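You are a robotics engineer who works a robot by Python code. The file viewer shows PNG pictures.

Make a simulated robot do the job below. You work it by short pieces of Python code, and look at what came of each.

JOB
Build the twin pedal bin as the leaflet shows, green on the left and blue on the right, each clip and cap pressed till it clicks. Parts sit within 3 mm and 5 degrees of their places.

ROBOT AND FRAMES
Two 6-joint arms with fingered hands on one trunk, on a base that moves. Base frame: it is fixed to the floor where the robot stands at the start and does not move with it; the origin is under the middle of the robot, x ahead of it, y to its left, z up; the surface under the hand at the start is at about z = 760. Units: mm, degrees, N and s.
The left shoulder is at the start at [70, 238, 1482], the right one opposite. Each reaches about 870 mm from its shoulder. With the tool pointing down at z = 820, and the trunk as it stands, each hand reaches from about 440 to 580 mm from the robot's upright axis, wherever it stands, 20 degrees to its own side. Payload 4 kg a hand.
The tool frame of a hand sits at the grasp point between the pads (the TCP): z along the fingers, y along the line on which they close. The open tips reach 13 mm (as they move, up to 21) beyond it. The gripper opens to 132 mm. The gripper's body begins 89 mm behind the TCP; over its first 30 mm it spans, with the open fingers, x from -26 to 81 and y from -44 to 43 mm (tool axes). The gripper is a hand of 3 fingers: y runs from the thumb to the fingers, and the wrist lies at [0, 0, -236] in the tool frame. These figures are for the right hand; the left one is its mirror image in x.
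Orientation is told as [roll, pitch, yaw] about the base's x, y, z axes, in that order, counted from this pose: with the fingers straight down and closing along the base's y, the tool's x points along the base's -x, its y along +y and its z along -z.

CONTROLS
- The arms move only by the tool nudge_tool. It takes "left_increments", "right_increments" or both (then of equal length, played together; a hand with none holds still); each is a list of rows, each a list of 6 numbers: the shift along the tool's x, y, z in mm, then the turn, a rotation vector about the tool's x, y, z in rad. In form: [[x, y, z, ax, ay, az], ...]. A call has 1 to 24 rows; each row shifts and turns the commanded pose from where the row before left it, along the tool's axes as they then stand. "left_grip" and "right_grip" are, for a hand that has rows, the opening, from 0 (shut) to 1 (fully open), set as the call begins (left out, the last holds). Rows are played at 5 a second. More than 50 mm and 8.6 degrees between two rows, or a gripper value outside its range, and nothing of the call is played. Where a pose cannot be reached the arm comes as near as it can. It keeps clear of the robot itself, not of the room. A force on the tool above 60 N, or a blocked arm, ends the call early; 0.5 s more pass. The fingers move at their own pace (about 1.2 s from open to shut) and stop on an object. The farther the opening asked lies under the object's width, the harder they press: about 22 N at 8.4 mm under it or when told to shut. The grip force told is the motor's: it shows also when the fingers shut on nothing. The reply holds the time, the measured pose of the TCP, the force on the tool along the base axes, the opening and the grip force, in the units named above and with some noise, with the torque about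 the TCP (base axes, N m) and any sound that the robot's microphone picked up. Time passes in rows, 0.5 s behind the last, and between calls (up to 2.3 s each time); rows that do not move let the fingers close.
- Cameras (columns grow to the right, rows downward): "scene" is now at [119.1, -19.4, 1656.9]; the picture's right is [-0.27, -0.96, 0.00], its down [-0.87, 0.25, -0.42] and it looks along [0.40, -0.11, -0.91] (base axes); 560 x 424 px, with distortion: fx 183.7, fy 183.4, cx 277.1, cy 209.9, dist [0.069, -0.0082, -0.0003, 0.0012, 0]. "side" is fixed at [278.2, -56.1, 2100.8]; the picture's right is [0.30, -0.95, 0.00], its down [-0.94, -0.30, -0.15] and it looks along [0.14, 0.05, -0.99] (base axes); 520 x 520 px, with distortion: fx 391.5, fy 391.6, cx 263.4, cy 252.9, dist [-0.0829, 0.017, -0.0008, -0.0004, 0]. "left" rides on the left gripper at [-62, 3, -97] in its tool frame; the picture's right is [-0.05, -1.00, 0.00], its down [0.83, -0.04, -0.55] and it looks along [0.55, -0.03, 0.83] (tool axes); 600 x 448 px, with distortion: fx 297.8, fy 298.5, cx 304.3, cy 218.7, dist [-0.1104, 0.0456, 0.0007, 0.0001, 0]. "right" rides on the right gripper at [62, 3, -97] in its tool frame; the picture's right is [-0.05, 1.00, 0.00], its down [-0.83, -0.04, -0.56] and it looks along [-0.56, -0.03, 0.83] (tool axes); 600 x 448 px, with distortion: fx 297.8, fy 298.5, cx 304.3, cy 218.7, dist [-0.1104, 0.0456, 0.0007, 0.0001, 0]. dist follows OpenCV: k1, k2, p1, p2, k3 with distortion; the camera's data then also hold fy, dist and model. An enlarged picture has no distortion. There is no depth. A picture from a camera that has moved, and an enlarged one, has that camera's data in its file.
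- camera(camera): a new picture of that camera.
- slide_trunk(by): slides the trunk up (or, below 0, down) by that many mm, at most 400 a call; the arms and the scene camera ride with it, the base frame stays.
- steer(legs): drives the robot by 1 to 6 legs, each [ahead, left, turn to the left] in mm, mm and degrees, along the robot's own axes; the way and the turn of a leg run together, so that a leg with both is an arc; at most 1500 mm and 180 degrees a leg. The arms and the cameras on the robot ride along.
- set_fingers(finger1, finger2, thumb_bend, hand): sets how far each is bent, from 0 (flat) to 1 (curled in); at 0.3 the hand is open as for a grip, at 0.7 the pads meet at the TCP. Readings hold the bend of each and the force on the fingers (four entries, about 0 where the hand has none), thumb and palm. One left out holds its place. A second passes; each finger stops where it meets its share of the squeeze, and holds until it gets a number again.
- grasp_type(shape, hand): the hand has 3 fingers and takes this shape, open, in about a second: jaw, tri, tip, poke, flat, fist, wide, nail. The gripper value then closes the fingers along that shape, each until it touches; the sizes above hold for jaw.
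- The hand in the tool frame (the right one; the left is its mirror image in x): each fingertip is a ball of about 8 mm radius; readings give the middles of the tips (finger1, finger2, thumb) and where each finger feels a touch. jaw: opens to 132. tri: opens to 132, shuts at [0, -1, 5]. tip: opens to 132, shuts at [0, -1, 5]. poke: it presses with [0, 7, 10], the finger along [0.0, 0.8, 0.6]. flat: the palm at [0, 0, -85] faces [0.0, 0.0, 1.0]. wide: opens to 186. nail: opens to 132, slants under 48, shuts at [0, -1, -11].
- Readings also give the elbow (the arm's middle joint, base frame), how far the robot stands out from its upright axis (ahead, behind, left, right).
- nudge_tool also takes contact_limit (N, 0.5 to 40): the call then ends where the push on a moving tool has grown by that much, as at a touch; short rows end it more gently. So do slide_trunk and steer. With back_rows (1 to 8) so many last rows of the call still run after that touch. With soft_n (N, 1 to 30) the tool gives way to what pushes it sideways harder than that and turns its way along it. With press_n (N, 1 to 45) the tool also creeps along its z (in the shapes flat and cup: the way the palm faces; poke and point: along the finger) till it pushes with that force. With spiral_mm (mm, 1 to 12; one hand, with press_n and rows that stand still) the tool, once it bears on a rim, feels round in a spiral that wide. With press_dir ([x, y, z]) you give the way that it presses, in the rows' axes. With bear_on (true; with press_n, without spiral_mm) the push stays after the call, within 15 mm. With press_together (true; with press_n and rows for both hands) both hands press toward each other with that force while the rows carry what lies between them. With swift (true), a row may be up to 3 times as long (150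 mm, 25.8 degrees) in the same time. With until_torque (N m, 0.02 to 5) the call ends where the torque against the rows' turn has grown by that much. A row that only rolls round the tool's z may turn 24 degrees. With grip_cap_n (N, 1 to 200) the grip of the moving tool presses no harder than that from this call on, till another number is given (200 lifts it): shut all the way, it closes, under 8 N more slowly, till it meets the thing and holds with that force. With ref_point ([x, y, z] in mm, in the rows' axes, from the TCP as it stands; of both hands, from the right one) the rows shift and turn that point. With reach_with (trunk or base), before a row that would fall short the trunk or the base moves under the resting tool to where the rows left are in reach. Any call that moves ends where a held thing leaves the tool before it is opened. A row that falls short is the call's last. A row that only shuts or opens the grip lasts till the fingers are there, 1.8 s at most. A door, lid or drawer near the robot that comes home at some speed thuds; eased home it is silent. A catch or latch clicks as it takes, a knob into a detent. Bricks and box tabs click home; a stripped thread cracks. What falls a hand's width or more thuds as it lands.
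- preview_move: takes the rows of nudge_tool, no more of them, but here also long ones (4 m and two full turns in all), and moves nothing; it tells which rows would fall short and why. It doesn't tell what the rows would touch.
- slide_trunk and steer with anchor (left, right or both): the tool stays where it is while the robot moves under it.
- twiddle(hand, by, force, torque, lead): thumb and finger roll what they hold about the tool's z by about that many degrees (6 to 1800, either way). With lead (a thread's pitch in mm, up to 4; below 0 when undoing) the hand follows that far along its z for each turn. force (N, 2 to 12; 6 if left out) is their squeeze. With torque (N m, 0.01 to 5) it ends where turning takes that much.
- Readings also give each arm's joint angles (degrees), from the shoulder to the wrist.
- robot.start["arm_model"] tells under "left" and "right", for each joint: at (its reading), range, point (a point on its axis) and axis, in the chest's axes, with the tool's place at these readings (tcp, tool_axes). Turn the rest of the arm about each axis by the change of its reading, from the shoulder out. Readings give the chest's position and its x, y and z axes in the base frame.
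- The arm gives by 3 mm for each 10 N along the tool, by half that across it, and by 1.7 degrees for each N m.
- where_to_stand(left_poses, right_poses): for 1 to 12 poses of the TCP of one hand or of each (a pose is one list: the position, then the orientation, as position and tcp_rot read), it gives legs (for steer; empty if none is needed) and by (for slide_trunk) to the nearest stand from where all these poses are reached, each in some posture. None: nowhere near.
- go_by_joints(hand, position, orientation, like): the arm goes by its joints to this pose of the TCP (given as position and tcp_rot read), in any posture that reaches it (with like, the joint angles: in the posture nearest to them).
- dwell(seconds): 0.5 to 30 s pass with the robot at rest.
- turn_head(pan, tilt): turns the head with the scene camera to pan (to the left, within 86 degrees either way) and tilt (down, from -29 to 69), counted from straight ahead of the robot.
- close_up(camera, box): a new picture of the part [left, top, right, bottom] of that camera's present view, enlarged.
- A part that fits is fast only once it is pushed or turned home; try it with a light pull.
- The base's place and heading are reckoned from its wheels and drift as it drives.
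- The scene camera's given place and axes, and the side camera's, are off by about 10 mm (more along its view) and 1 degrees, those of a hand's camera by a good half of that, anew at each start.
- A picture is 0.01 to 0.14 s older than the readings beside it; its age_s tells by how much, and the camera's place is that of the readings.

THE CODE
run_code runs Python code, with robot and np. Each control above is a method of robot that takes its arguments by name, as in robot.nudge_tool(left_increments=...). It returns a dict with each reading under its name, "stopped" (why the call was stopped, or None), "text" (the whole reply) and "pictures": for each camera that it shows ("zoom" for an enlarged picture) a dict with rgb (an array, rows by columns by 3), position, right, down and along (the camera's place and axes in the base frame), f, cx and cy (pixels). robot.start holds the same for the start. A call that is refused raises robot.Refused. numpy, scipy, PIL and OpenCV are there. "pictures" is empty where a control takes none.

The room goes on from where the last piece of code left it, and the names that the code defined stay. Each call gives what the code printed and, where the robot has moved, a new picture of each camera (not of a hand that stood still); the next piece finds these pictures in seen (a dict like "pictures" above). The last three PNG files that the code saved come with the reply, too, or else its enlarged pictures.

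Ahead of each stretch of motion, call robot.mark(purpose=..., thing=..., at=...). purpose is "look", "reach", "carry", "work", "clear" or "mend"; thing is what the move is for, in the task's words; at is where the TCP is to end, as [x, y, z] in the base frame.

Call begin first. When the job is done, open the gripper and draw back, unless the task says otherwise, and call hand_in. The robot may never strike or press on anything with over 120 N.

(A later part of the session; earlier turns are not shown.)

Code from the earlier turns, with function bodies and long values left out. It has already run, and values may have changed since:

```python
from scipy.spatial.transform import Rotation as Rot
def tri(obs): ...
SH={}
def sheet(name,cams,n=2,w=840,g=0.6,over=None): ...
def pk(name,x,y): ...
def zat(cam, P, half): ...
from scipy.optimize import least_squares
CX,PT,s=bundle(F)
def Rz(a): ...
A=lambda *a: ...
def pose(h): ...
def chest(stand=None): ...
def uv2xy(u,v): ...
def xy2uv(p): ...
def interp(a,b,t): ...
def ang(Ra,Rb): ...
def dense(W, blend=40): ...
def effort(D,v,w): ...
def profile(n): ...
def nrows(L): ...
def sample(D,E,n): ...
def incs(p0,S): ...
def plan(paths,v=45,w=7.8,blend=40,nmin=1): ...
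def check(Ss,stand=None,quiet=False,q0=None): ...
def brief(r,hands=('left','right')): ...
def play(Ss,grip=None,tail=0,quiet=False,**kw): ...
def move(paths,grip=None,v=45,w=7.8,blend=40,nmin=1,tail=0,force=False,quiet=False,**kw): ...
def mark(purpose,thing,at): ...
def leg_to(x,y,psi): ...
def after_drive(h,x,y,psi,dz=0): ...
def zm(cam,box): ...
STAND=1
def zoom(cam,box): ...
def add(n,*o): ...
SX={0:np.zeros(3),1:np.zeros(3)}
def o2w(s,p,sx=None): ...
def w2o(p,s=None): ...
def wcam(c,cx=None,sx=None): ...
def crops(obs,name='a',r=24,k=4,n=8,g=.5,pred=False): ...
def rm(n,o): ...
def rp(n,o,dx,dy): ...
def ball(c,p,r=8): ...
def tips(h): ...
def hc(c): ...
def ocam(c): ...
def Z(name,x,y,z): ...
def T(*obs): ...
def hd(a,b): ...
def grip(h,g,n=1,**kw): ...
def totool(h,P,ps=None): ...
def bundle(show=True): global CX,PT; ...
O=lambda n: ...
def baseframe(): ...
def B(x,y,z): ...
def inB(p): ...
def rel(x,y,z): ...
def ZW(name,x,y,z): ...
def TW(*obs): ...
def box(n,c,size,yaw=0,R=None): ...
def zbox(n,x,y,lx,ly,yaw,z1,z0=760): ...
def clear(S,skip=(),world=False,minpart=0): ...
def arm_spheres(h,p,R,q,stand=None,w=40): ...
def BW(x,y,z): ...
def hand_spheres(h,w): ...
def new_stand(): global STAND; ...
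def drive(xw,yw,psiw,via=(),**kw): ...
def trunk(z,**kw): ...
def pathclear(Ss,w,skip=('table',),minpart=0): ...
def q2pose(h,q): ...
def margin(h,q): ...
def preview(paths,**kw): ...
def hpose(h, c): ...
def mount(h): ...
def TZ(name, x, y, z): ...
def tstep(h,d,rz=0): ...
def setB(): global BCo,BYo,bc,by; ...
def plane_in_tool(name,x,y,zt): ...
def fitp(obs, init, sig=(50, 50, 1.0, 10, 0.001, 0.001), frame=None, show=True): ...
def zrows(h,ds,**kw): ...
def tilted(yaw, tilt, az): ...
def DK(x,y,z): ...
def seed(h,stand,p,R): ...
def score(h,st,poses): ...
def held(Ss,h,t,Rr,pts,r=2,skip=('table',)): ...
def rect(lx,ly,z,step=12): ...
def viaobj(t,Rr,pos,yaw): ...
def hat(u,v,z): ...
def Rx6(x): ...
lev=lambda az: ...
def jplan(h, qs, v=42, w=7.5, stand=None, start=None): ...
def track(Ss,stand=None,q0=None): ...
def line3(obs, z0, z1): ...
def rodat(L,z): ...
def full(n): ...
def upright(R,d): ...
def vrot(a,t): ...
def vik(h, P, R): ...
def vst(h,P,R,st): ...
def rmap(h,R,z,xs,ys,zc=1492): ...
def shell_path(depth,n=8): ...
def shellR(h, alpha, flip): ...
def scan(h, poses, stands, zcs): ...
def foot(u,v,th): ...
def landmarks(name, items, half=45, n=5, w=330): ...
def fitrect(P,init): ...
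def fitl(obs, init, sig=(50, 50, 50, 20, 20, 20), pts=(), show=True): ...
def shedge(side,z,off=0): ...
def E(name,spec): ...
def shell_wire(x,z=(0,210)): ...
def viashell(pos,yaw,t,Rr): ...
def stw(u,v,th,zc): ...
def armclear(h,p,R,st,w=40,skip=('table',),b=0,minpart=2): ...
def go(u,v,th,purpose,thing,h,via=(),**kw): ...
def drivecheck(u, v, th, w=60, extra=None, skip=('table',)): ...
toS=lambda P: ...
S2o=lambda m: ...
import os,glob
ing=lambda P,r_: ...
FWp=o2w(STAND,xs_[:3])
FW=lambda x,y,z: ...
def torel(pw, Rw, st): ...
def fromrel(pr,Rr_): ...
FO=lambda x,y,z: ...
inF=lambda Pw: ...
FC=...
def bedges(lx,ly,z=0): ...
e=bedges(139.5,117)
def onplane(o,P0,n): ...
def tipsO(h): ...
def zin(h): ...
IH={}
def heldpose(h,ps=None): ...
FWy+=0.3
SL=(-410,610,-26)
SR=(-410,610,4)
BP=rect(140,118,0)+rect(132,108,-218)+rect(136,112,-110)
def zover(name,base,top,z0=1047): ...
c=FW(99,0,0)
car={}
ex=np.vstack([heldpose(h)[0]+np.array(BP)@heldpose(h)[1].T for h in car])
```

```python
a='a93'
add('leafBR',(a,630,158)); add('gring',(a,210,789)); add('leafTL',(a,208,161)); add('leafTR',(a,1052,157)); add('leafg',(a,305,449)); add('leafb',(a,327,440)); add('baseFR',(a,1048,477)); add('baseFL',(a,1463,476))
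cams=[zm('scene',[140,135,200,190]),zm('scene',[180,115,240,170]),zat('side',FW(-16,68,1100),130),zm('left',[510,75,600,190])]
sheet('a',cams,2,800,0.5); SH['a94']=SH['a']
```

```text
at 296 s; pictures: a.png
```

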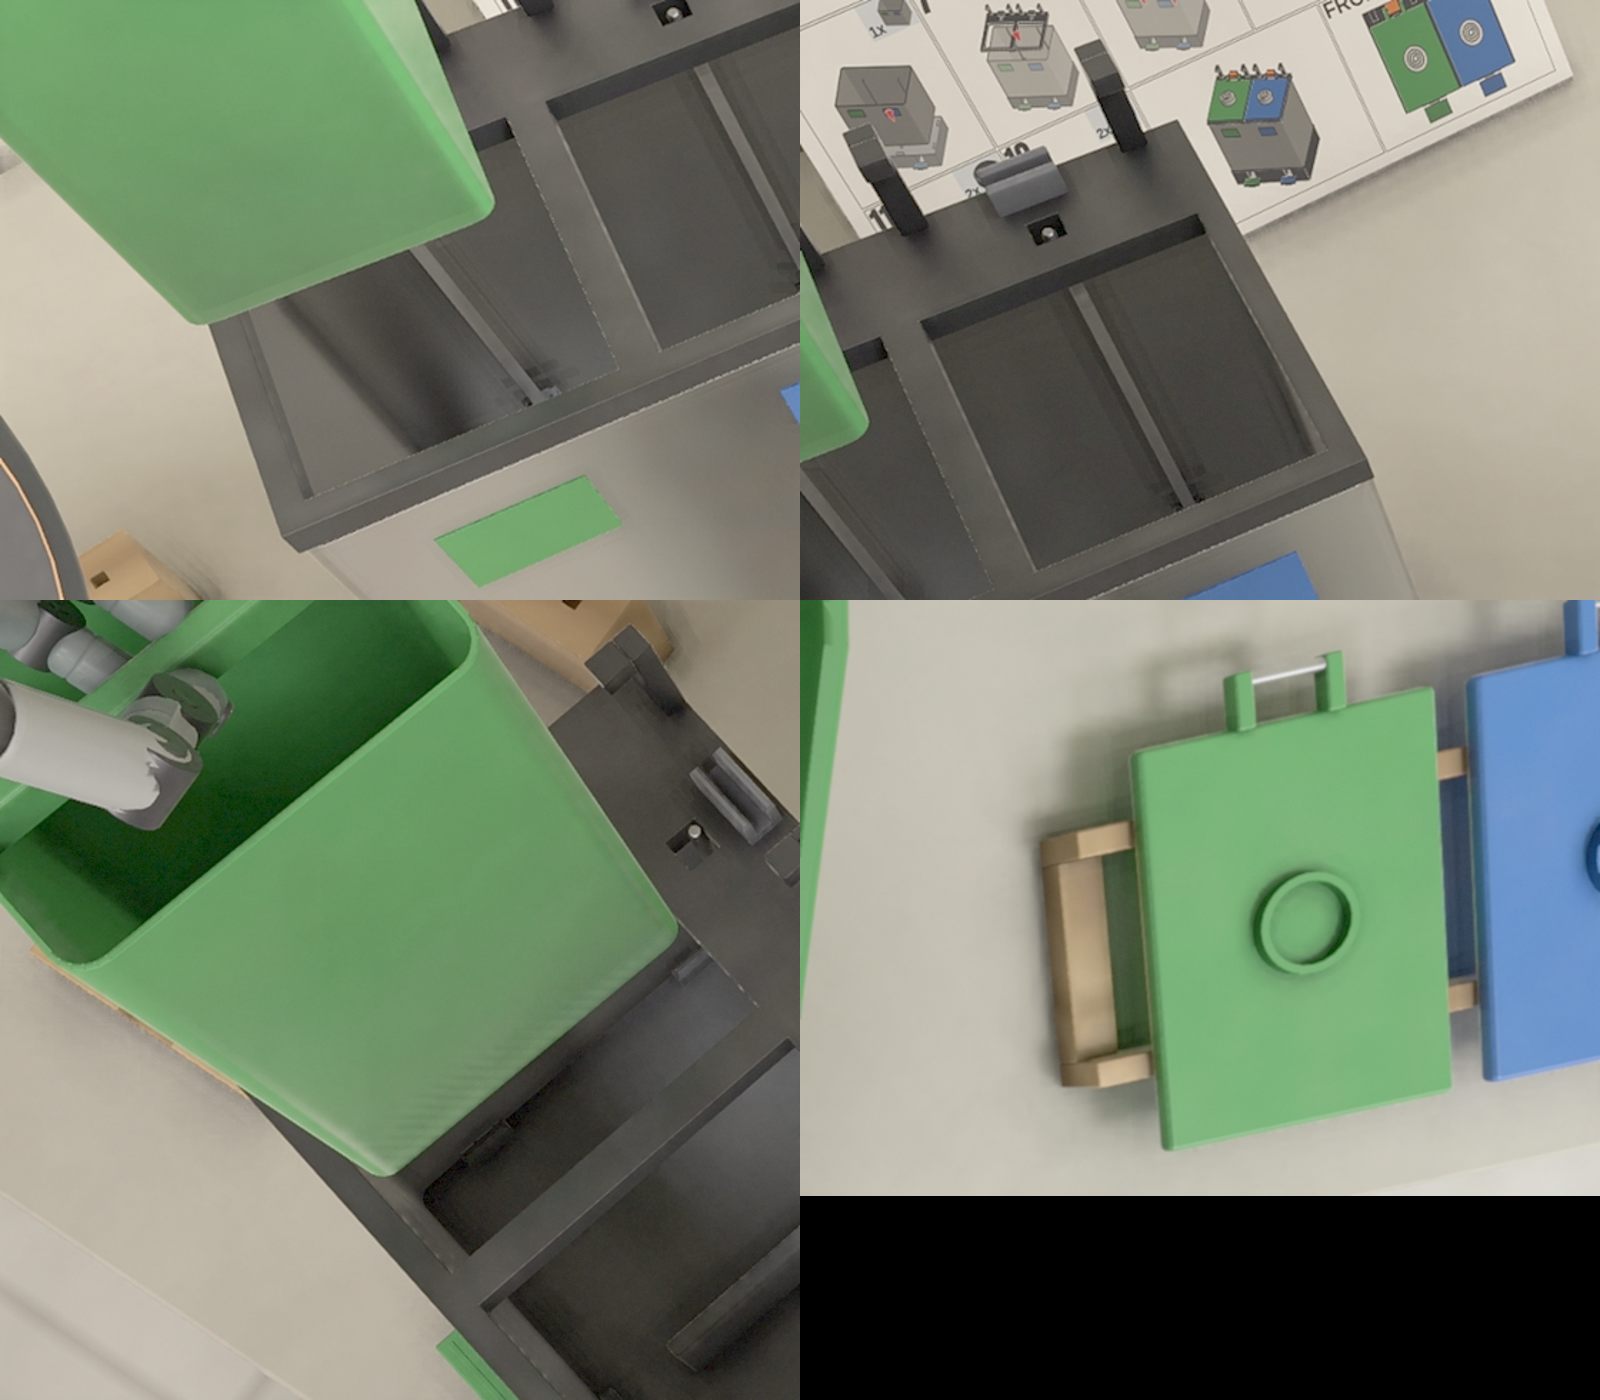

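```python
a='a94'
add('fFL',(a,283,536)); add('wLFL',(a,306,498)); add('wRBL',(a,546,102),(a,921,321)); add('wRBR',(a,1200,213)); add('fBR',(a,1179,121)); add('fFR',(a,1367,460)); add('wRFR',(a,1327,451)); add('gring',(a,1306,922))
bundle(); setB()
def framefit(names=('fFL','fFR','fBR','wLFL','wRBL','wRBR','wRFR')):
    global FWp,FWy
    Pm=np.array([FC[n] for n in names]); Pw=np.array([PT[n] for n in names])
    s=least_squares(lambda x:(Pm@Rz(x[2])[:2,:2].T+x[:2]-Pw[:,:2]).ravel(),[FWp[0],FWp[1],FWy])
    FWp=A(s.x[0],s.x[1],Pw[:,2].mean()); FWy=s.x[2]; print('frame',FWp,FWy,'res',np.round(s.fun,1),'z',Pw[:,2])
framefit()
inFo=lambda Po: inF(o2w(STAND,Po))
def showheld(h,dz=-218):
    c,Rb=heldpose(h); Rf=Rz(FWy-SX[STAND][2]).T@Rb
    print(h,'top',inFo(c),'bottom',inFo(c+Rb@A(0,0,dz)),'ypr',np.round(Rot.from_matrix(Rf).as_euler('ZYX',degrees=True),1))
showheld('left')
zb=heldpose('left')[0][2]-214
print('front edge',[inFo(Z(a,x,y,zb)) for x,y in [(215,321),(480,220)]],'right edge',[inFo(Z(a,x,y,zb)) for x,y in [(400,1170),(670,942)]])
print('corners scene',[inFo(Z(a,x,y,zb)) for x,y in [(187,316),(494,200)]],'side',[inFo(Z(a,x,y,zb)) for x,y in [(372,1170),(677,922)]])
```

```text
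side [-6.5 -2.2  2.7 -0.5 -0.3 -0.8] +- [1.4 1.5 0.8 0.1 0.1 0.1]
scene [ 6.  -4.1 -3.9  0.2 -0.6  0.1] +- [0.7 0.8 0.7 0.1 0.  0. ]
left [ -6.5  -2.7 -12.9   0.    0.3   0.4] +- [0.4 0.5 0.5 0.1 0.  0. ]
right [7.8 4.5 8.2 0.3 0.2 0.3] +- [0.5 0.7 0.6 0.1 0.1 0.1]
stand 9 [32.2  6.7 -4.4] rms 0.78 pose noise max [0.5 0.5 0.9 0.1 0.1 0.1]
 outlier ('leafb', ('a18', 516, 129)) [3.  0.5]
 outlier ('deckBL', ('a27', 152, 326)) [-0.7  4.1]
 outlier ('blkFR', ('b0', 1439, 428)) [-1.  -3.5]
 outlier ('lugB', ('a30', 447, 57)) [0.3 3.1]
 outlier ('ghand', ('a1', 188, 459)) [-1.9 -2.6]
 outlier ('leafTL', ('a17', 174, 58)) [-0.1 -3.4]
 outlier ('gring', ('a19', 586, 1190)) [1.  3.1]
 outlier ('leafg', ('a93', 305, 449)) [0.2 3.4]
 outlier ('bring', ('a2', 1239, 953)) [2.3 2.5]
frame [ 482.5  339.5 1044.8] -28.97299023713361 res [-0.4 -0.4 -0.1  0.1  0.2  0.   0.8  0.3 -0.6  0.3 -0.4  0.2  0.4 -0.5] z [1043.7 1043.7 1045.2 1045.4 1044.8 1045.5 1044.9]
left top [ -12.8   63.7 1340. ] bottom [ -12.5   63.4 1122. ] ypr [-0.8 -0.1 -0.1]
front edge [array([ -79.2,  109.9, 1126. ]), array([ -80.8,   19.3, 1126. ])] right edge [array([ -70.7,   11.1, 1126. ]), array([  45.1,   10.3, 1126. ])]
corners scene [array([ -72.4,  117.6, 1126. ]), array([ -74.5,   12.5, 1126. ])] side [array([ -77.4,   17.3, 1126. ]), array([  51.3,   14. , 1126. ])]
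at 296 s; pictures: none, as the robot has not moved
```

```python
FO=lambda x,y,z: w2o(FW(x,y,z))
FYo=lambda: FWy-SX[STAND][2]
offL=A(-1,1.5,0)  # seen minus tool-based
t=viashell(FO(-16-offL[0],68-offL[1],1055+218),FYo(),*IH['left'])
mark('carry','green bucket',t[0]-A(0,0,230))
r=move({'left':[(t[0]+A(0,0,35),t[1],15),t]},v=22,w=4,tail=1)
showheld('left')
cams=[zat('scene',FO(-60,68,1050),110),zat('side',FW(-16,40,1050),100)]
sheet('a',cams,2,800,0.5); SH['a95']=SH['a']
```

```text
t=297.8 stop=None
 left p=[488.0, 455.7, 1264.0] rpy=[1.3, -24.1, -25.0] F=[0.4, 0.4, -1.5] M=[0.01, 0.0, -0.01] w=5.8 gf=21.5 ff=[9.6, 10.2, 0.0, 0.1, 19.7, 0.0] q=[56, 0, 0, 66, -6, -99, 100]
 NOTE left_touch: [[-13.0, 5.5, 4.2], [10.8, 4.8, 4.7], [0.8, -5.2, 4.0]] | right_touch: [[12.4, 7.1, 4.2], [-10.7, 7.3, 4.2], [0.3, -3.7, 4.4]] | left joints allow a turn about the tool's z of: [270.0, -70.0]
left top [ -14.2   66.7 1270.6] bottom [ -14.3   66.8 1052.6] ypr [0. 0. 0.]
at 298 s; pictures: scene, left, side, a.png
```

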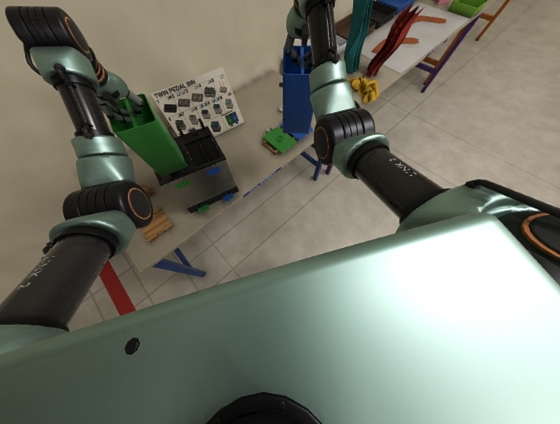

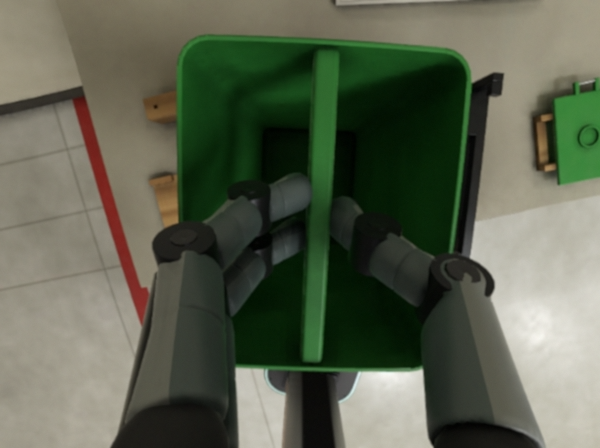

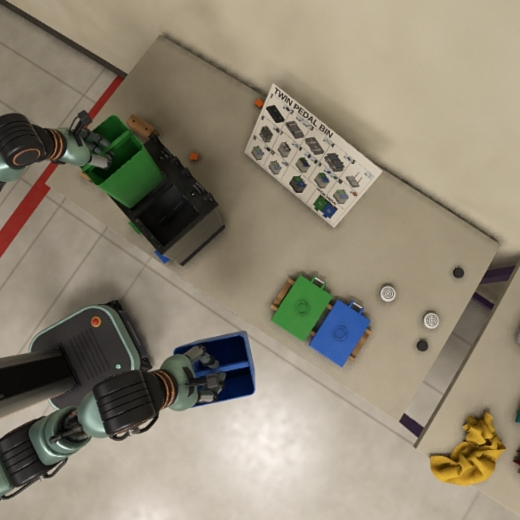

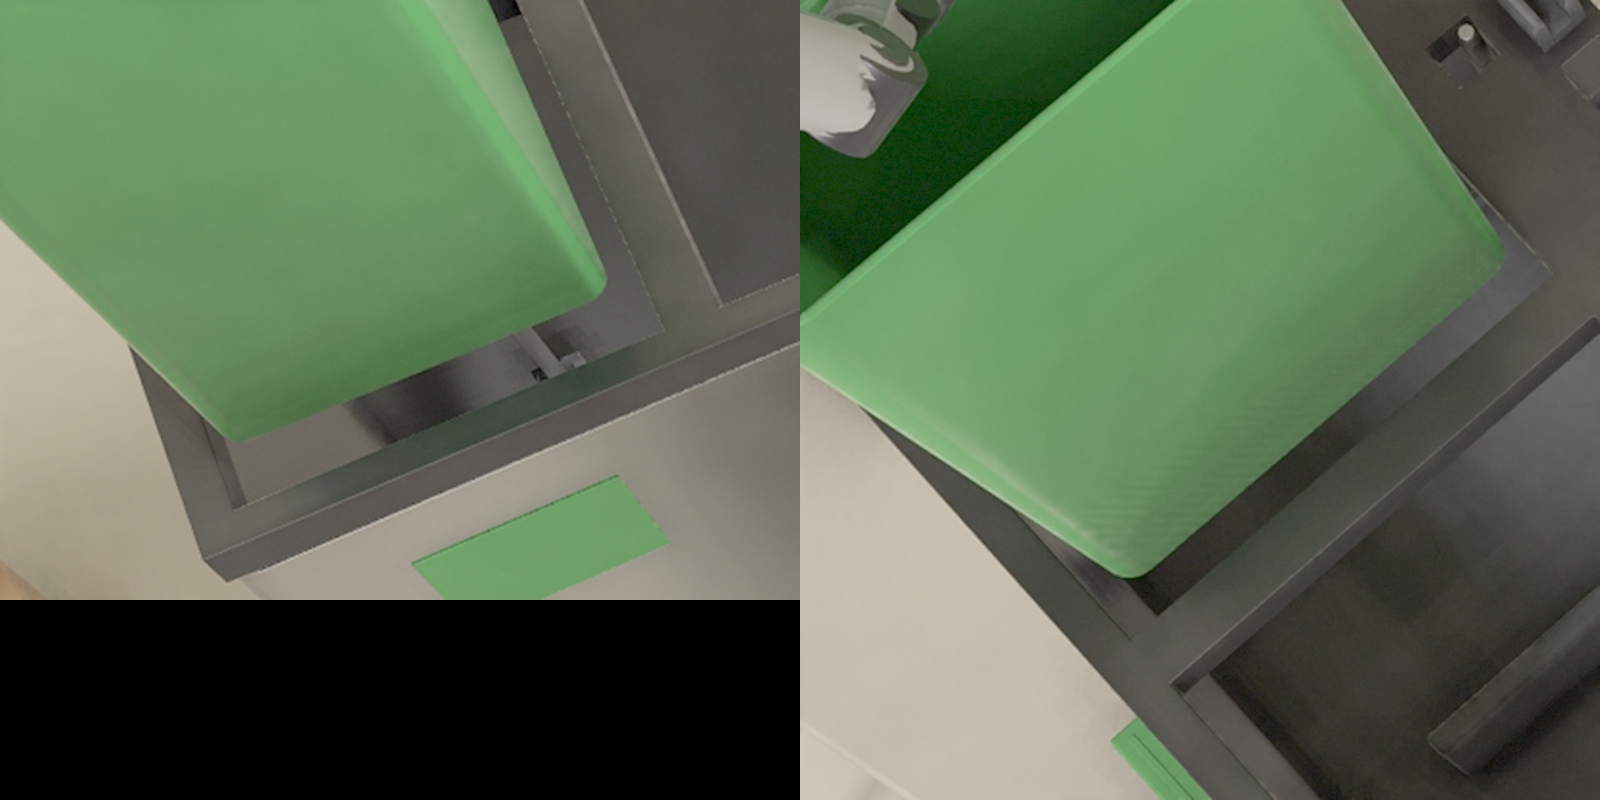

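```python
a='a95'; zb=heldpose('left')[0][2]-214
print('front',[inFo(Z(a,x,y,zb)) for x,y in [(250,439),(590,300)]],'right',[inFo(Z(a,x,y,zb)) for x,y in [(1150,570),(1492,278)]])
print('window',[inFo(Z(a,x,y,1045)) for x,y in [(233,508),(664,330),(1130,640),(1550,270)]])
r=zrows('left',[-6,-10,-18,-25,-25,-25,-25,-20,-12,0]); showheld('left')
cams=[zat('scene',FO(-40,68,1070),120),zat('side',FW(-16,40,1070),110)]
sheet('a',cams,2,800,0.5); SH['a96']=SH['a']
```

```text
front [array([ -79.5,  115. , 1056.6]), array([ -79.8,   21.1, 1056.6])] right [array([ -71.8,   13.4, 1056.6]), array([  42.6,   13. , 1056.6])]
window [array([ -88.3,  128.5, 1045. ]), array([ -88.7,    8.1, 1045. ]), array([ -88.4,    7.7, 1045. ]), array([  55.5,    9.4, 1045. ])]
left z 1099.7 F [-0.4, -0.7, -1.8] w 5.8 []
left top [ -15.1   66.6 1106.3] bottom [-15.2  66.7 888.3] ypr [0. 0. 0.]
at 300 s; pictures: scene, left, side, a.png
```

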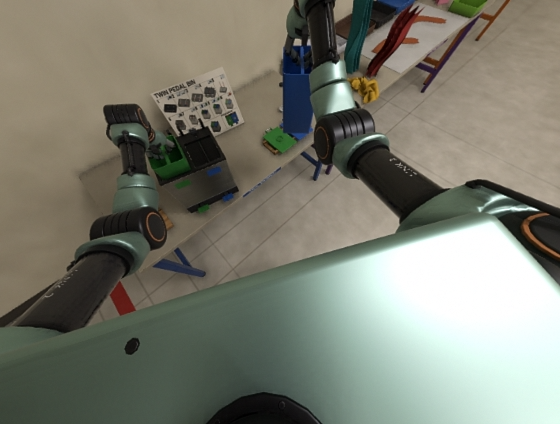

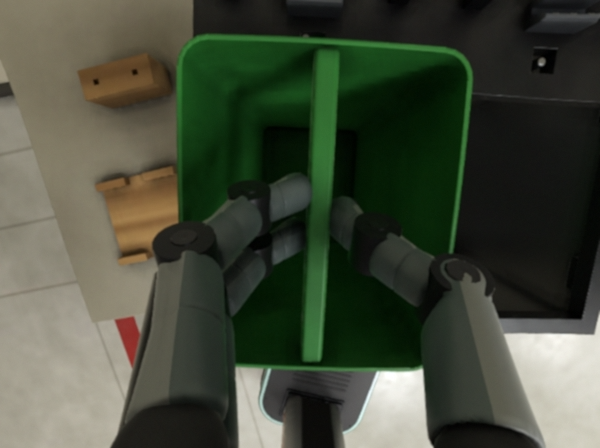

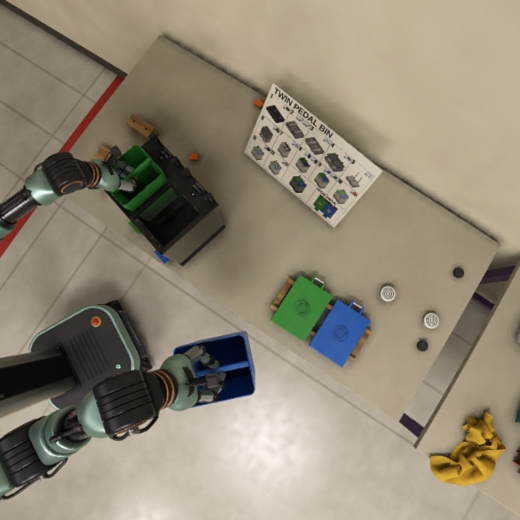

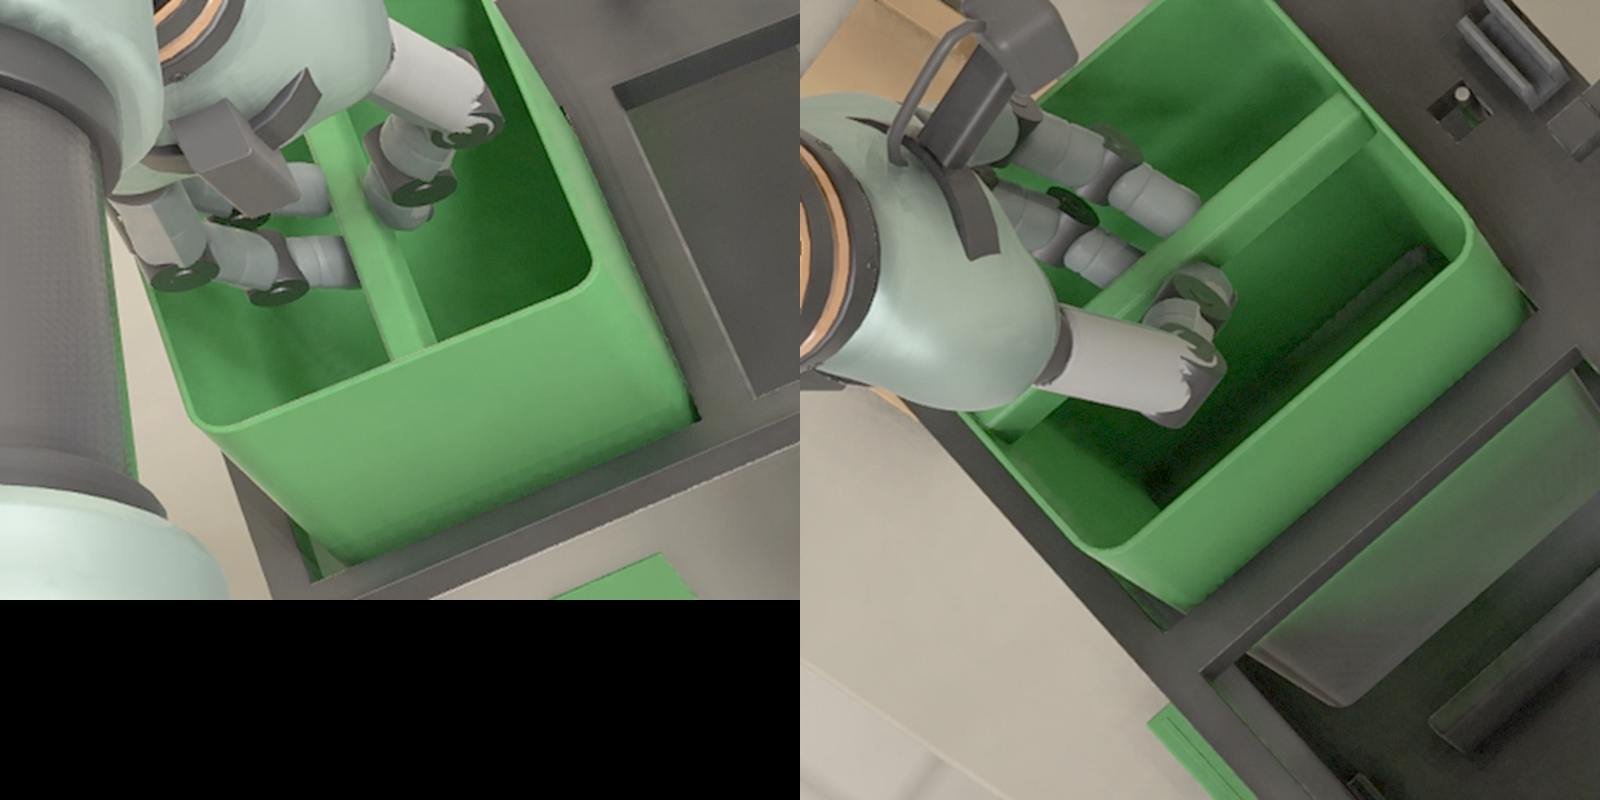

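```python
a='a96'; zt=heldpose('left')[0][2]
print('bottom right edge',[inFo(Z(a,x,y,zt-214)) for x,y in [(1352,702),(1590,497)]],'front',[inFo(Z(a,x,y,zt-214)) for x,y in [(1328,703)]])
print('rim front',[inFo(Z(a,x,y,zt)) for x,y in [(230,433),(580,293),(1070,537),(965,415)]],'right',[inFo(Z(a,x,y,zt)) for x,y in [(595,240),(540,115),(1130,545),(1462,265)]],'back',[inFo(Z(a,x,y,zt)) for x,y in [(1465,205),(1300,28)]],'left',[inFo(Z(a,x,y,zt)) for x,y in [(185,405),(150,290),(1050,90),(1150,5)]])
```

```text
bottom right edge [array([-71.8,  12.1, 892.3]), array([ 31.9,  11.6, 892.3])] front [array([-77.9,  17.2, 892.3])]
rim front [array([ -86.6,  115.3, 1106.3]), array([ -86.8,   16.3, 1106.3]), array([ -84.3,   19.9, 1106.3]), array([ -83.4,   66.2, 1106.3])] right [array([ -70.3,    6.8, 1106.3]), array([ -16.7,    7. , 1106.3]), array([ -73.6,    7. , 1106.3]), array([  45.2,    6. , 1106.3])] back [array([  57.1,   18.6, 1106.3]), array([  56.7,   89.2, 1106.3])] left [array([ -70.9,  123.9, 1106.3]), array([ -25.4,  122.9, 1106.3]), array([  -6.4,  122.7, 1106.3]), array([  30.2,  122.9, 1106.3])]
at 300 s; pictures: none, as the robot has not moved
```

```python
p,R=pose('left'); d=Rz(FYo())@A(-1.3,2.0,0)
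mark('carry','green bucket',p+d-A(0,0,64))
r=move({'left':[(p+d-A(0,0,20),R,8),(p+d-A(0,0,54),R)]},v=16,quiet=True); showheld('left')
r=zrows('left',[-3]*6,contact_limit=3); showheld('left'); brief(r,['left'])
cams=[full('left'),zat('side',FW(-16,68,1045),110)]
sheet('a',cams,2,800,0.5); SH['a97']=SH['a']
```

```text
left top [ -14.    67.8 1052. ] bottom [-14.1  67.9 834. ] ypr [0. 0. 0.]
left z 1035.0 F [-0.7, 0.2, -1.5] w 5.8 ["stopped in row 6 (left hand): the force on the tool changed by as much as was asked; the commanded pose now lies on the row's line, as far along as the tool got"]
left top [ -13.6   67.9 1041.6] bottom [-14.5  67.9 823.6] ypr [0.  0.2 0. ]
t=303.4 stop=stopped in row 6 (left hand): the force on the tool changed by as much as was asked; the commanded pose now lies on the row's line, as far along as the tool got
 left p=[488.9, 456.5, 1035.0] rpy=[1.3, -23.9, -25.0] F=[-0.7, 0.2, -1.5] M=[-0.01, -0.01, -0.04] w=5.8 gf=22.5 ff=[10.2, 10.9, 0.1, 0.1, 21.0, 0.0] q=[46, 0, 0, 43, -6, -65, 104]
 NOTE left_touch: [[-11.8, 5.4, 3.2], [10.0, 5.2, 5.5], [-0.5, -5.3, 3.9]] | right_touch: [[12.1, 5.8, 4.3], [-11.8, 5.9, 4.2], [0.1, -4.0, 4.3]] | left joints allow a turn about the tool's z of: [270.0, -60.0] | stopped in row 6 (left hand): the force on the tool changed by as much as was asked; the commanded pose now lies on the row's line, as far along as the tool got
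at 303 s; pictures: scene, left, side, a.png
```

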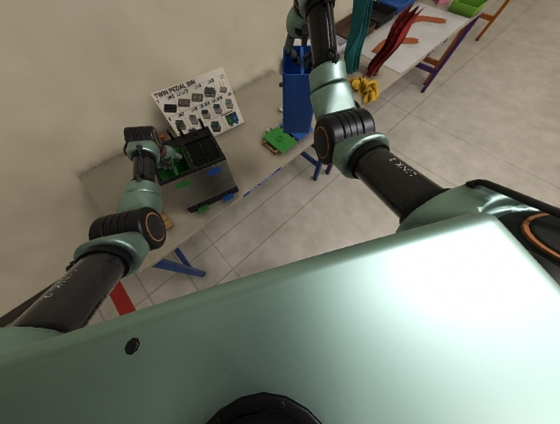

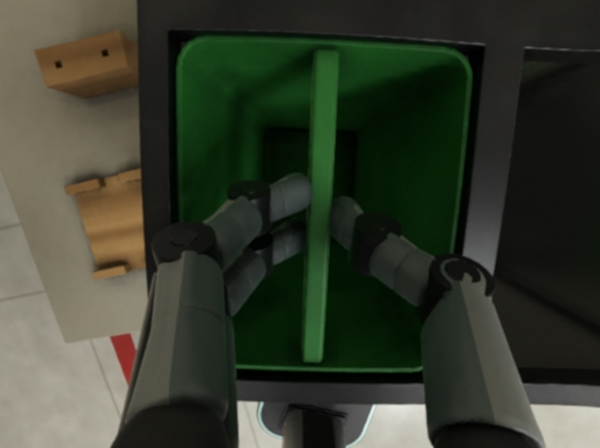

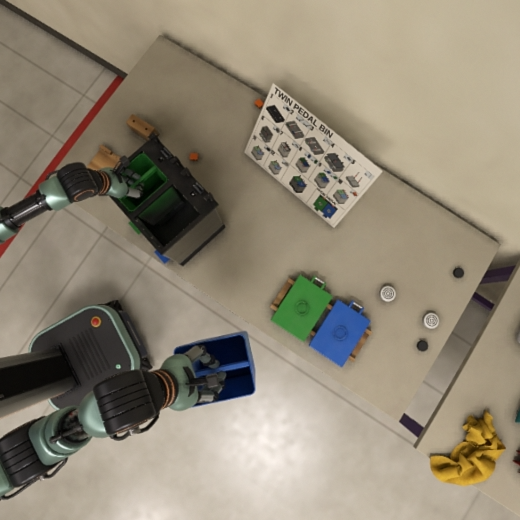

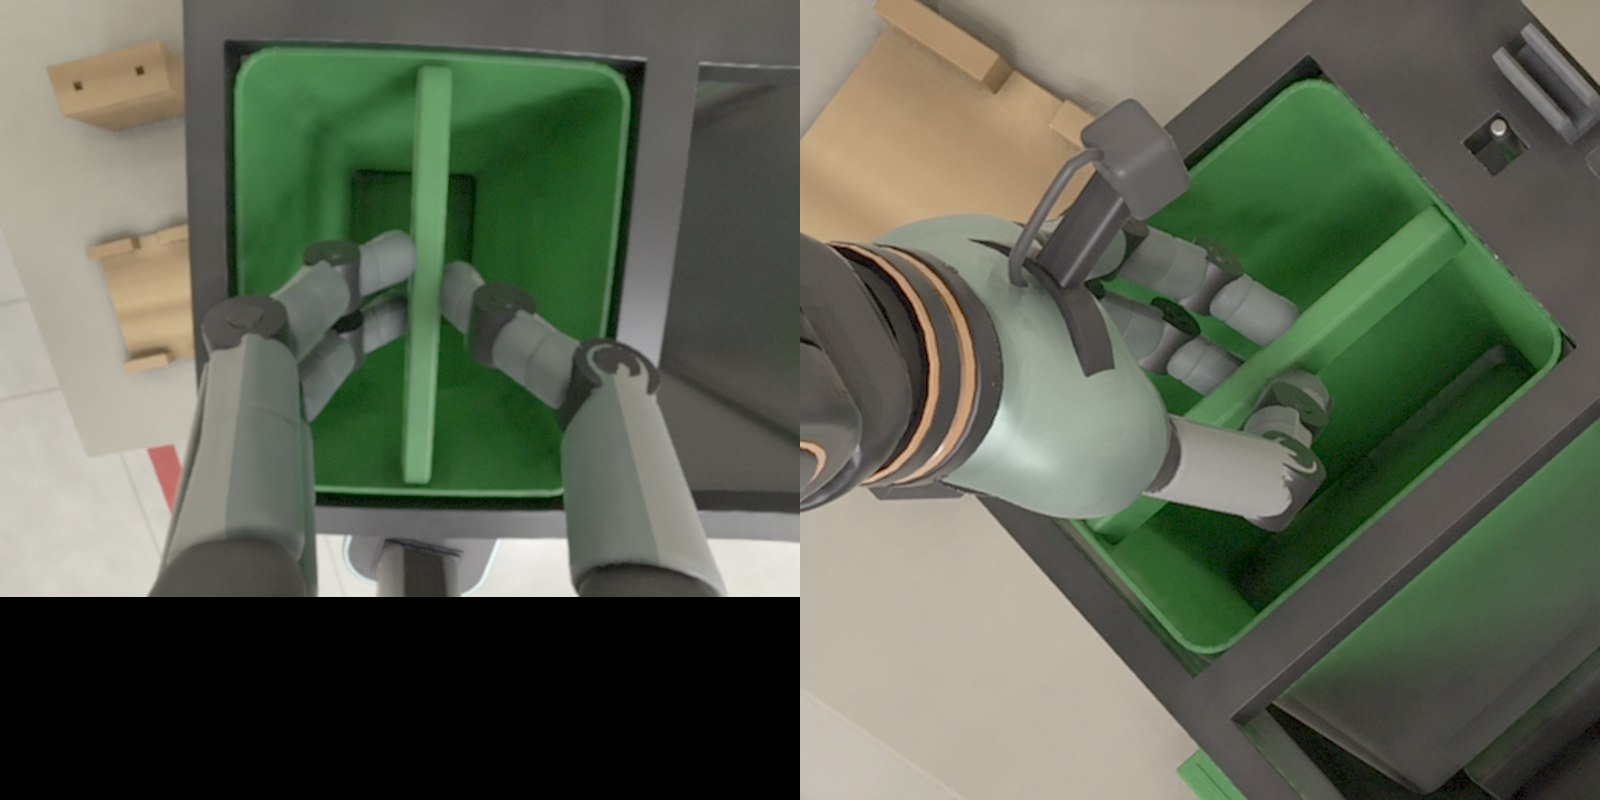

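```python
a='a97'
ew=bedges(143.1,120)
ow=E(a,[(ew['L'],[(225,60),(227,280)]),(ew['R'],[(646,80),(617,330)]),(ew['B'],[(240,40),(430,47),(630,58)]),(ew['F'],[(330,507),(555,510)])])
xw=fitl(ow,(*FO(-16,68,1045),FYo(),0,0),sig=(50,50,50,20,.1,.1))
og4=E(a,[(e['L'],[(235,90),(234,200),(236,280)]),(e['R'],[(630,110),(620,220),(606,320)]),(e['B'],[(275,46),(430,52),(590,63)]),(e['F'],[(330,494),(430,495),(540,496)])])
xg4=fitl(og4,(*FO(-16,68,1042),FYo(),0,0),sig=(50,50,50,20,.1,.1))
print('bucket in window',Rx6(xw).T@(xg4[:3]-xw[:3]),xg4[3]-xw[3],'window seen in frame',inFo(xw[:3]))
print('bottom (side cam)',[inFo(Z(a,x,y,828)) for x,y in [(1440,790),(1590,655)]],[inFo(Z(a,x,y,828)) for x,y in [(1415,790)]])
```

```text
fit [ 488.7  455.8 1046.1  -24.3    0.     0. ] +- [0.3 0.3 0.4 0.3 0.1 0.1] 
 res [0.3, -0.1, 0.0, -0.3, 0.1, -0.3, 0.4, -0.3, 0.1]
fit [ 490.1  455.6 1042.8  -24.5    0.     0. ] +- [0.3 0.3 0.3 0.3 0.1 0.1] 
 res [0.4, 0.1, 0.2, -0.3, 0.0, -0.5, 0.3, 0.1, 0.2, -0.9, -0.1, 0.1]
bucket in window [ 1.4  0.4 -3.3] -0.211195413602713 window seen in frame [ -16.5   66.8 1046.1]
bottom (side cam) [array([-71.9,  12.4, 828. ]), array([ -3.6,  13.5, 828. ])] [array([-78.2,  18.2, 828. ])]
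at 303 s; pictures: none, as the robot has not moved
```

```python
cams=[zm('side',[268,268,343,343]),zm('side',[300,295,375,370]),zm('scene',[255,118,305,158]),SH['a87'][6][0]]
sheet('a',cams,2,800,0.6); SH['a98']=SH['a']
```

```text
at 303 s; pictures: a.png
```

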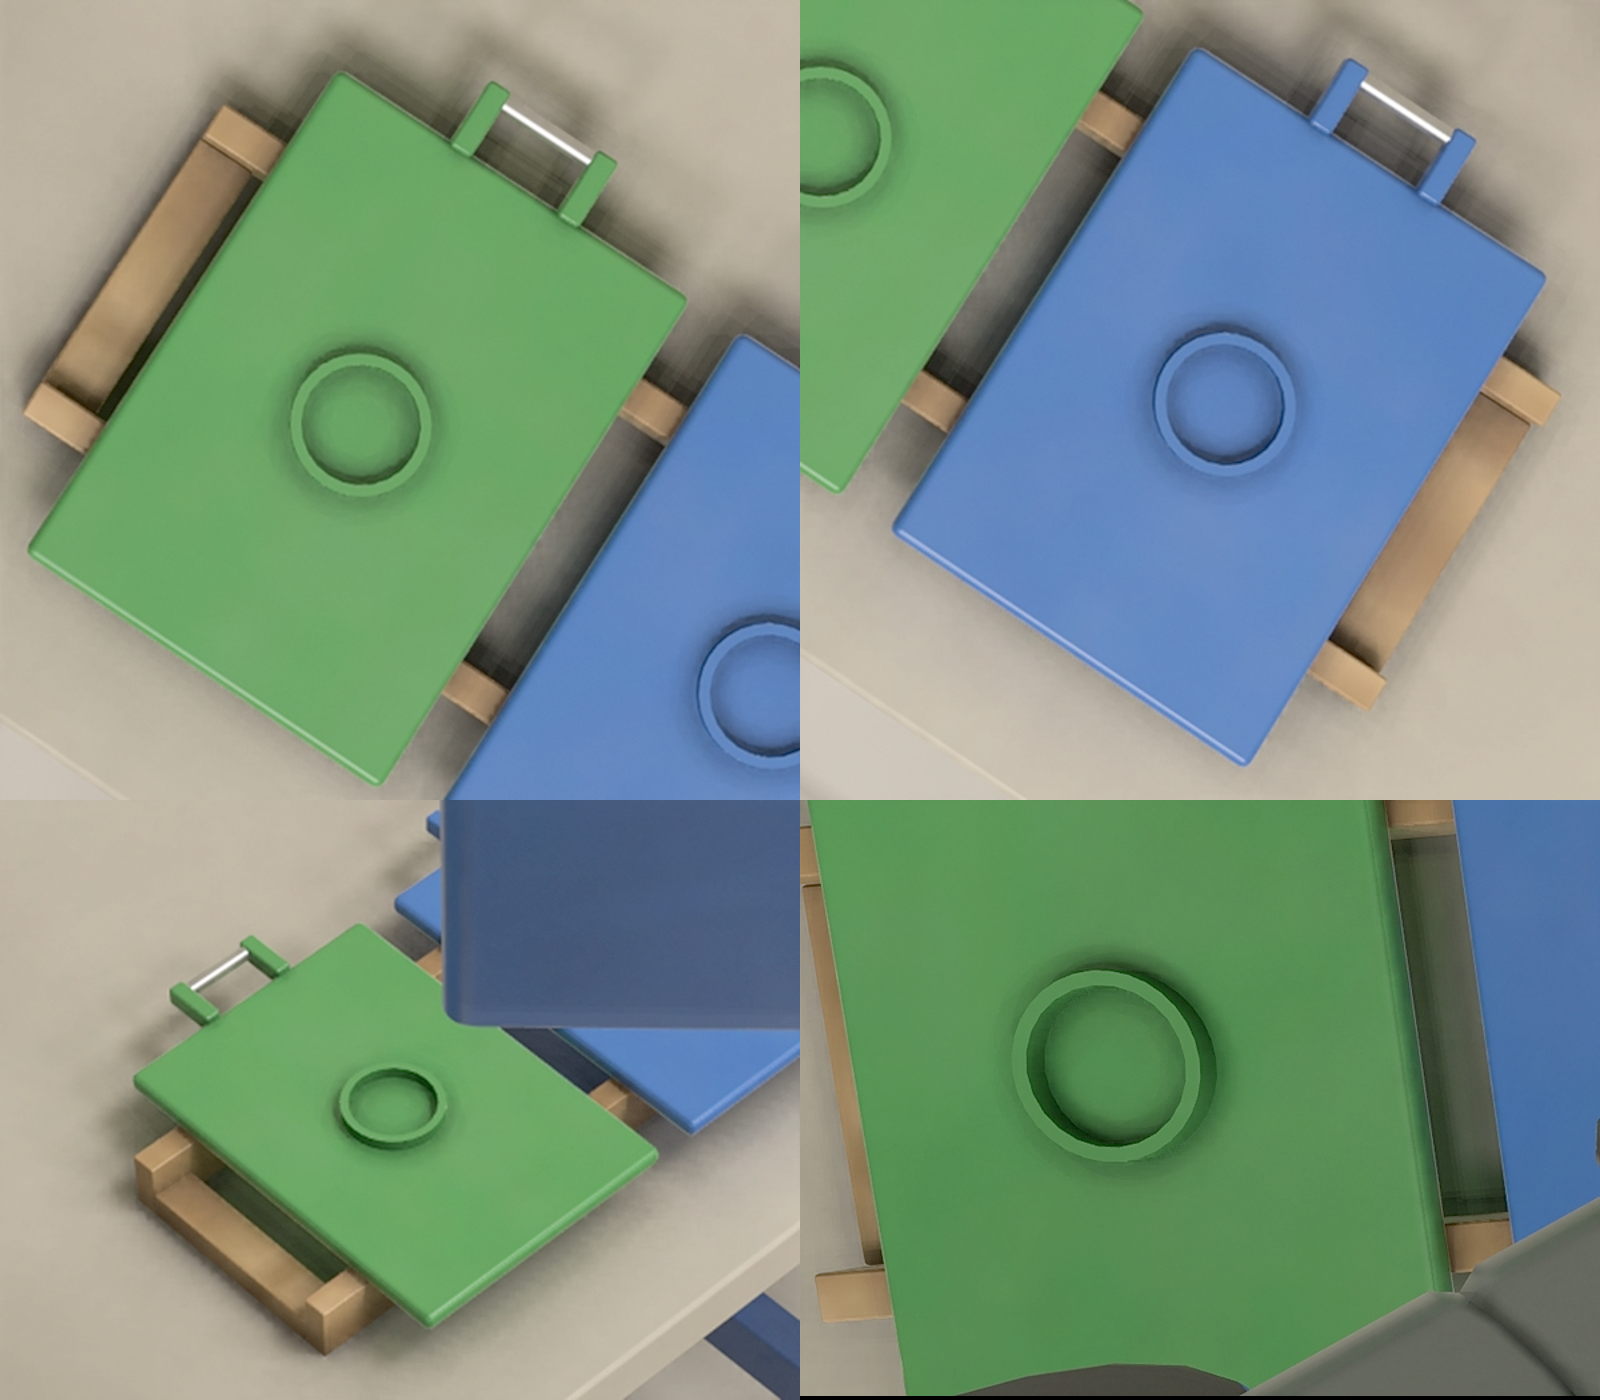

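```python
a='a98'
def TW(*obs): return tri([(wcam(pk(*o)[0]),pk(*o)[1]) for o in obs])
print('ring',PT['gring'],PT['bring'])
zr=PT['gring'][2]
pa=ZW(a,1027,1058,zr); zs=np.arange(zr-15,zr,0.25); d=[np.linalg.norm(ZW(a,1044,1062,z)[:2]-pa[:2]) for z in zs]; print('ring height (inner)',zr-zs[np.argmin(d)],min(d))
pa=ZW(a,1200,1070,zr); d=[np.linalg.norm(ZW(a,1216,1074,z)[:2]-pa[:2]) for z in zs]; print('ring height (outer)',zr-zs[np.argmin(d)],min(d))
print('OD',np.linalg.norm(ZW(a,290,424,zr)-ZW(a,432,424,zr)),'ID',np.linalg.norm(ZW(a,302,424,zr)-ZW(a,420,424,zr)))
print('corners',TW((a,342,73),(a,135,1078)),TW((a,686,298),(a,359,924)),TW((a,379,784),(a,658,1152)),TW((a,30,550),(a,429,1322)))
print('pin ends',TW((a,502,106),(a,191,990)),TW((a,592,163),(a,248,954)))
print('arm tips',TW((a,492,82),(a,170,989)),TW((a,617,162),(a,250,936)))
zp=790
lg=fitrect([ZW(a,x,y,zp) for x,y in [(330,80),(34,535),(355,76),(678,288),(684,310),(390,776),(365,780),(40,560)]],(320,-164,-15,180,133))
lb=fitrect([ZW(a,x,y,zp) for x,y in [(1186,56),(895,518),(1210,51),(1537,267),(1543,290),(1255,758),(1232,762),(903,540)]],(280,-310,-15,180,133))
for r_,pts in ((lg,[(361,424,zr),(502,106,793),(592,163,793),(492,82,796),(510,92,796),(600,151,796),(617,162,796),(452,145,796),(560,214,796)]),(lb,[(1225,404,zr),(1361,84,793),(1451,140,793)])):
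    print([ing(ZW(a,*p_),r_) for p_ in pts])
# hinge seats
for nm,pts in (('L',[(413,1012),(433,991),(478,958),(498,936),(567,1176),(588,1158),(632,1122),(653,1102)]),('R',[(1208,1018),(1229,998),(1274,963),(1294,942),(1368,1183),(1390,1166),(1433,1128),(1455,1110)])):
    print(nm,[inF(ZW('a85',x,y,1058))[:2] for x,y in pts])
print('seat R top',inF(TW(('a85',1218,1008),('a94',987,187))[0]),inF(TW(('a85',1379,1175),('a94',1056,167))[0]))
```

```text
ring [ 321.4 -164.5  797.2] [ 282.4 -309.5  797.3]
ring height (inner) 4.5 1.1197226393027224
ring height (outer) 4.5 1.1534581845366023
OD 44.24255175300172 ID 36.7649373449103
corners (array([ 424.5, -127. ,  790. ]), [0.06355891160281299, 0.06355891160281682]) (array([ 391. , -250.9,  791.1]), [0.2079445608386654, 0.20794456083849103]) (array([ 217.5, -204.8,  790.8]), [0.3685206373252984, 0.36852063732525686]) (array([251.4, -79.9, 789.6]), [0.11791784939350945, 0.11791784939344296])
pin ends (array([ 429.9, -178. ,  793.8]), [0.09583861349248113, 0.09583861349249566]) (array([ 422. , -210.4,  791.6]), [0.04370501364890067, 0.04370501364894405])
arm tips (array([ 436.2, -172.3,  795.7]), [0.2856106436515089, 0.2856106436517062]) (array([ 424.8, -217.2,  794.6]), [0.4244893091819737, 0.4244893091818447])
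rect [ 321.3 -165.6  -15.1  181.7  132.2] res [ 0.  -0.   0.1 -0.1 -0.2  0.2  0.2 -0.2]
rect [ 281.8 -310.   -15.2  182.   132.6] res [ 0.2 -0.2  0.2 -0.2 -0.   0.   0.1 -0.1]
[array([ -0.4,   0.1, 797.2]), array([108.2,  16.4, 793. ]), array([108.7, -16.9, 793. ]), array([112.5,  23.3, 796. ]), array([112.9,  16.9, 796. ]), array([112.9, -16.7, 796. ]), array([112.9, -23. , 796. ]), array([ 88.7,  23.2, 796. ]), array([ 89.2, -16.8, 796. ])]
[array([ -0.1,  -0. , 797.2]), array([108.5,  16. , 793. ]), array([109.3, -17. , 793. ])]
L [array([93.4, 84.5]), array([97. , 84.9]), array([104.1,  84.4]), array([107.9,  84.9]), array([93.5, 54.7]), array([97. , 54.8]), array([104.2,  54.6]), array([107.9,  54.8])]
R [array([ 93.6, -55.2]), array([ 97.3, -55. ]), array([104.4, -55.4]), array([108. , -55.1]), array([ 94.3, -84.8]), array([ 97.7, -85. ]), array([104.9, -85. ]), array([108.5, -85.1])]
seat R top [  95.3  -55.7 1059.6] [  96.1  -84.3 1056.3]
at 303 s; pictures: none, as the robot has not moved
```

```python
cams=[];lab=[]
for k in range(38,60):
    for j,t in enumerate(SH.get('a%d'%k,[])):
        c=t[0]
        if c['cam'] in('left','right'): cams.append(c); lab.append((k,j,c['cam']))
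print(lab)
sheet('a',cams[:40],8,210,0.6)
```

```text
[(38, 2, 'left'), (39, 2, 'left'), (39, 3, 'right'), (40, 0, 'left'), (41, 0, 'left'), (41, 1, 'left'), (42, 0, 'left'), (42, 1, 'left'), (43, 0, 'left'), (43, 1, 'left'), (45, 0, 'left'), (46, 0, 'left'), (46, 2, 'left'), (47, 0, 'left'), (47, 1, 'left'), (48, 0, 'left'), (49, 0, 'left'), (49, 1, 'left'), (49, 2, 'left'), (50, 0, 'left'), (50, 1, 'left'), (51, 0, 'left'), (52, 0, 'left'), (52, 3, 'left'), (52, 5, 'left'), (53, 0, 'left'), (53, 3, 'left'), (53, 5, 'left'), (54, 0, 'left'), (55, 0, 'left'), (55, 1, 'left'), (56, 0, 'left'), (56, 5, 'left'), (57, 0, 'left'), (58, 0, 'left'), (59, 2, 'left')]
at 303 s; pictures: a.png
```

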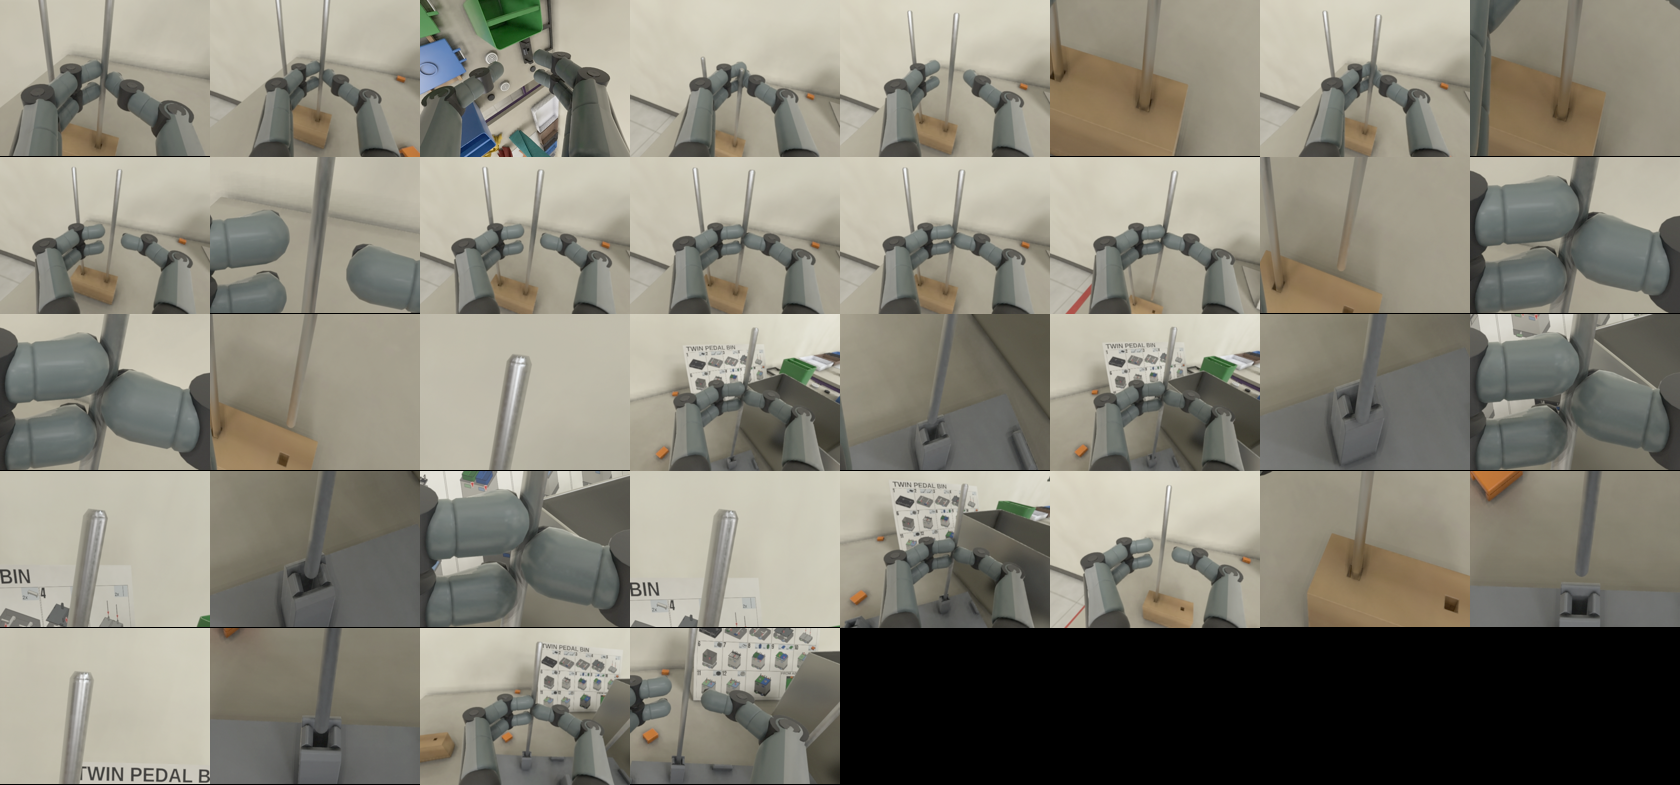

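```python
c2=[SH['a43'][0][0],SH['a43'][1][0]]+[t[0] for t in SH['a43'][2:4]]+[t[0] for t in SH['a45'][1:3]]
sheet('a',c2[:6],2,800,0.5)
```

```text
at 303 s; pictures: none, as the robot has not moved
```

View a.png

```text
The path a.png is not an absolute path, it should start with `/`. Maybe you meant /a.png?
```

```python
print(len(c2),[c['cam'] for c in c2],os.getcwd())
sheet('b',c2[:6],2,801,0.5)
```

```text
6 ['left', 'left', 'side', 'scene', 'side', 'scene'] /workdir/runs/start0
at 303 s; pictures: none, as the robot has not moved
```

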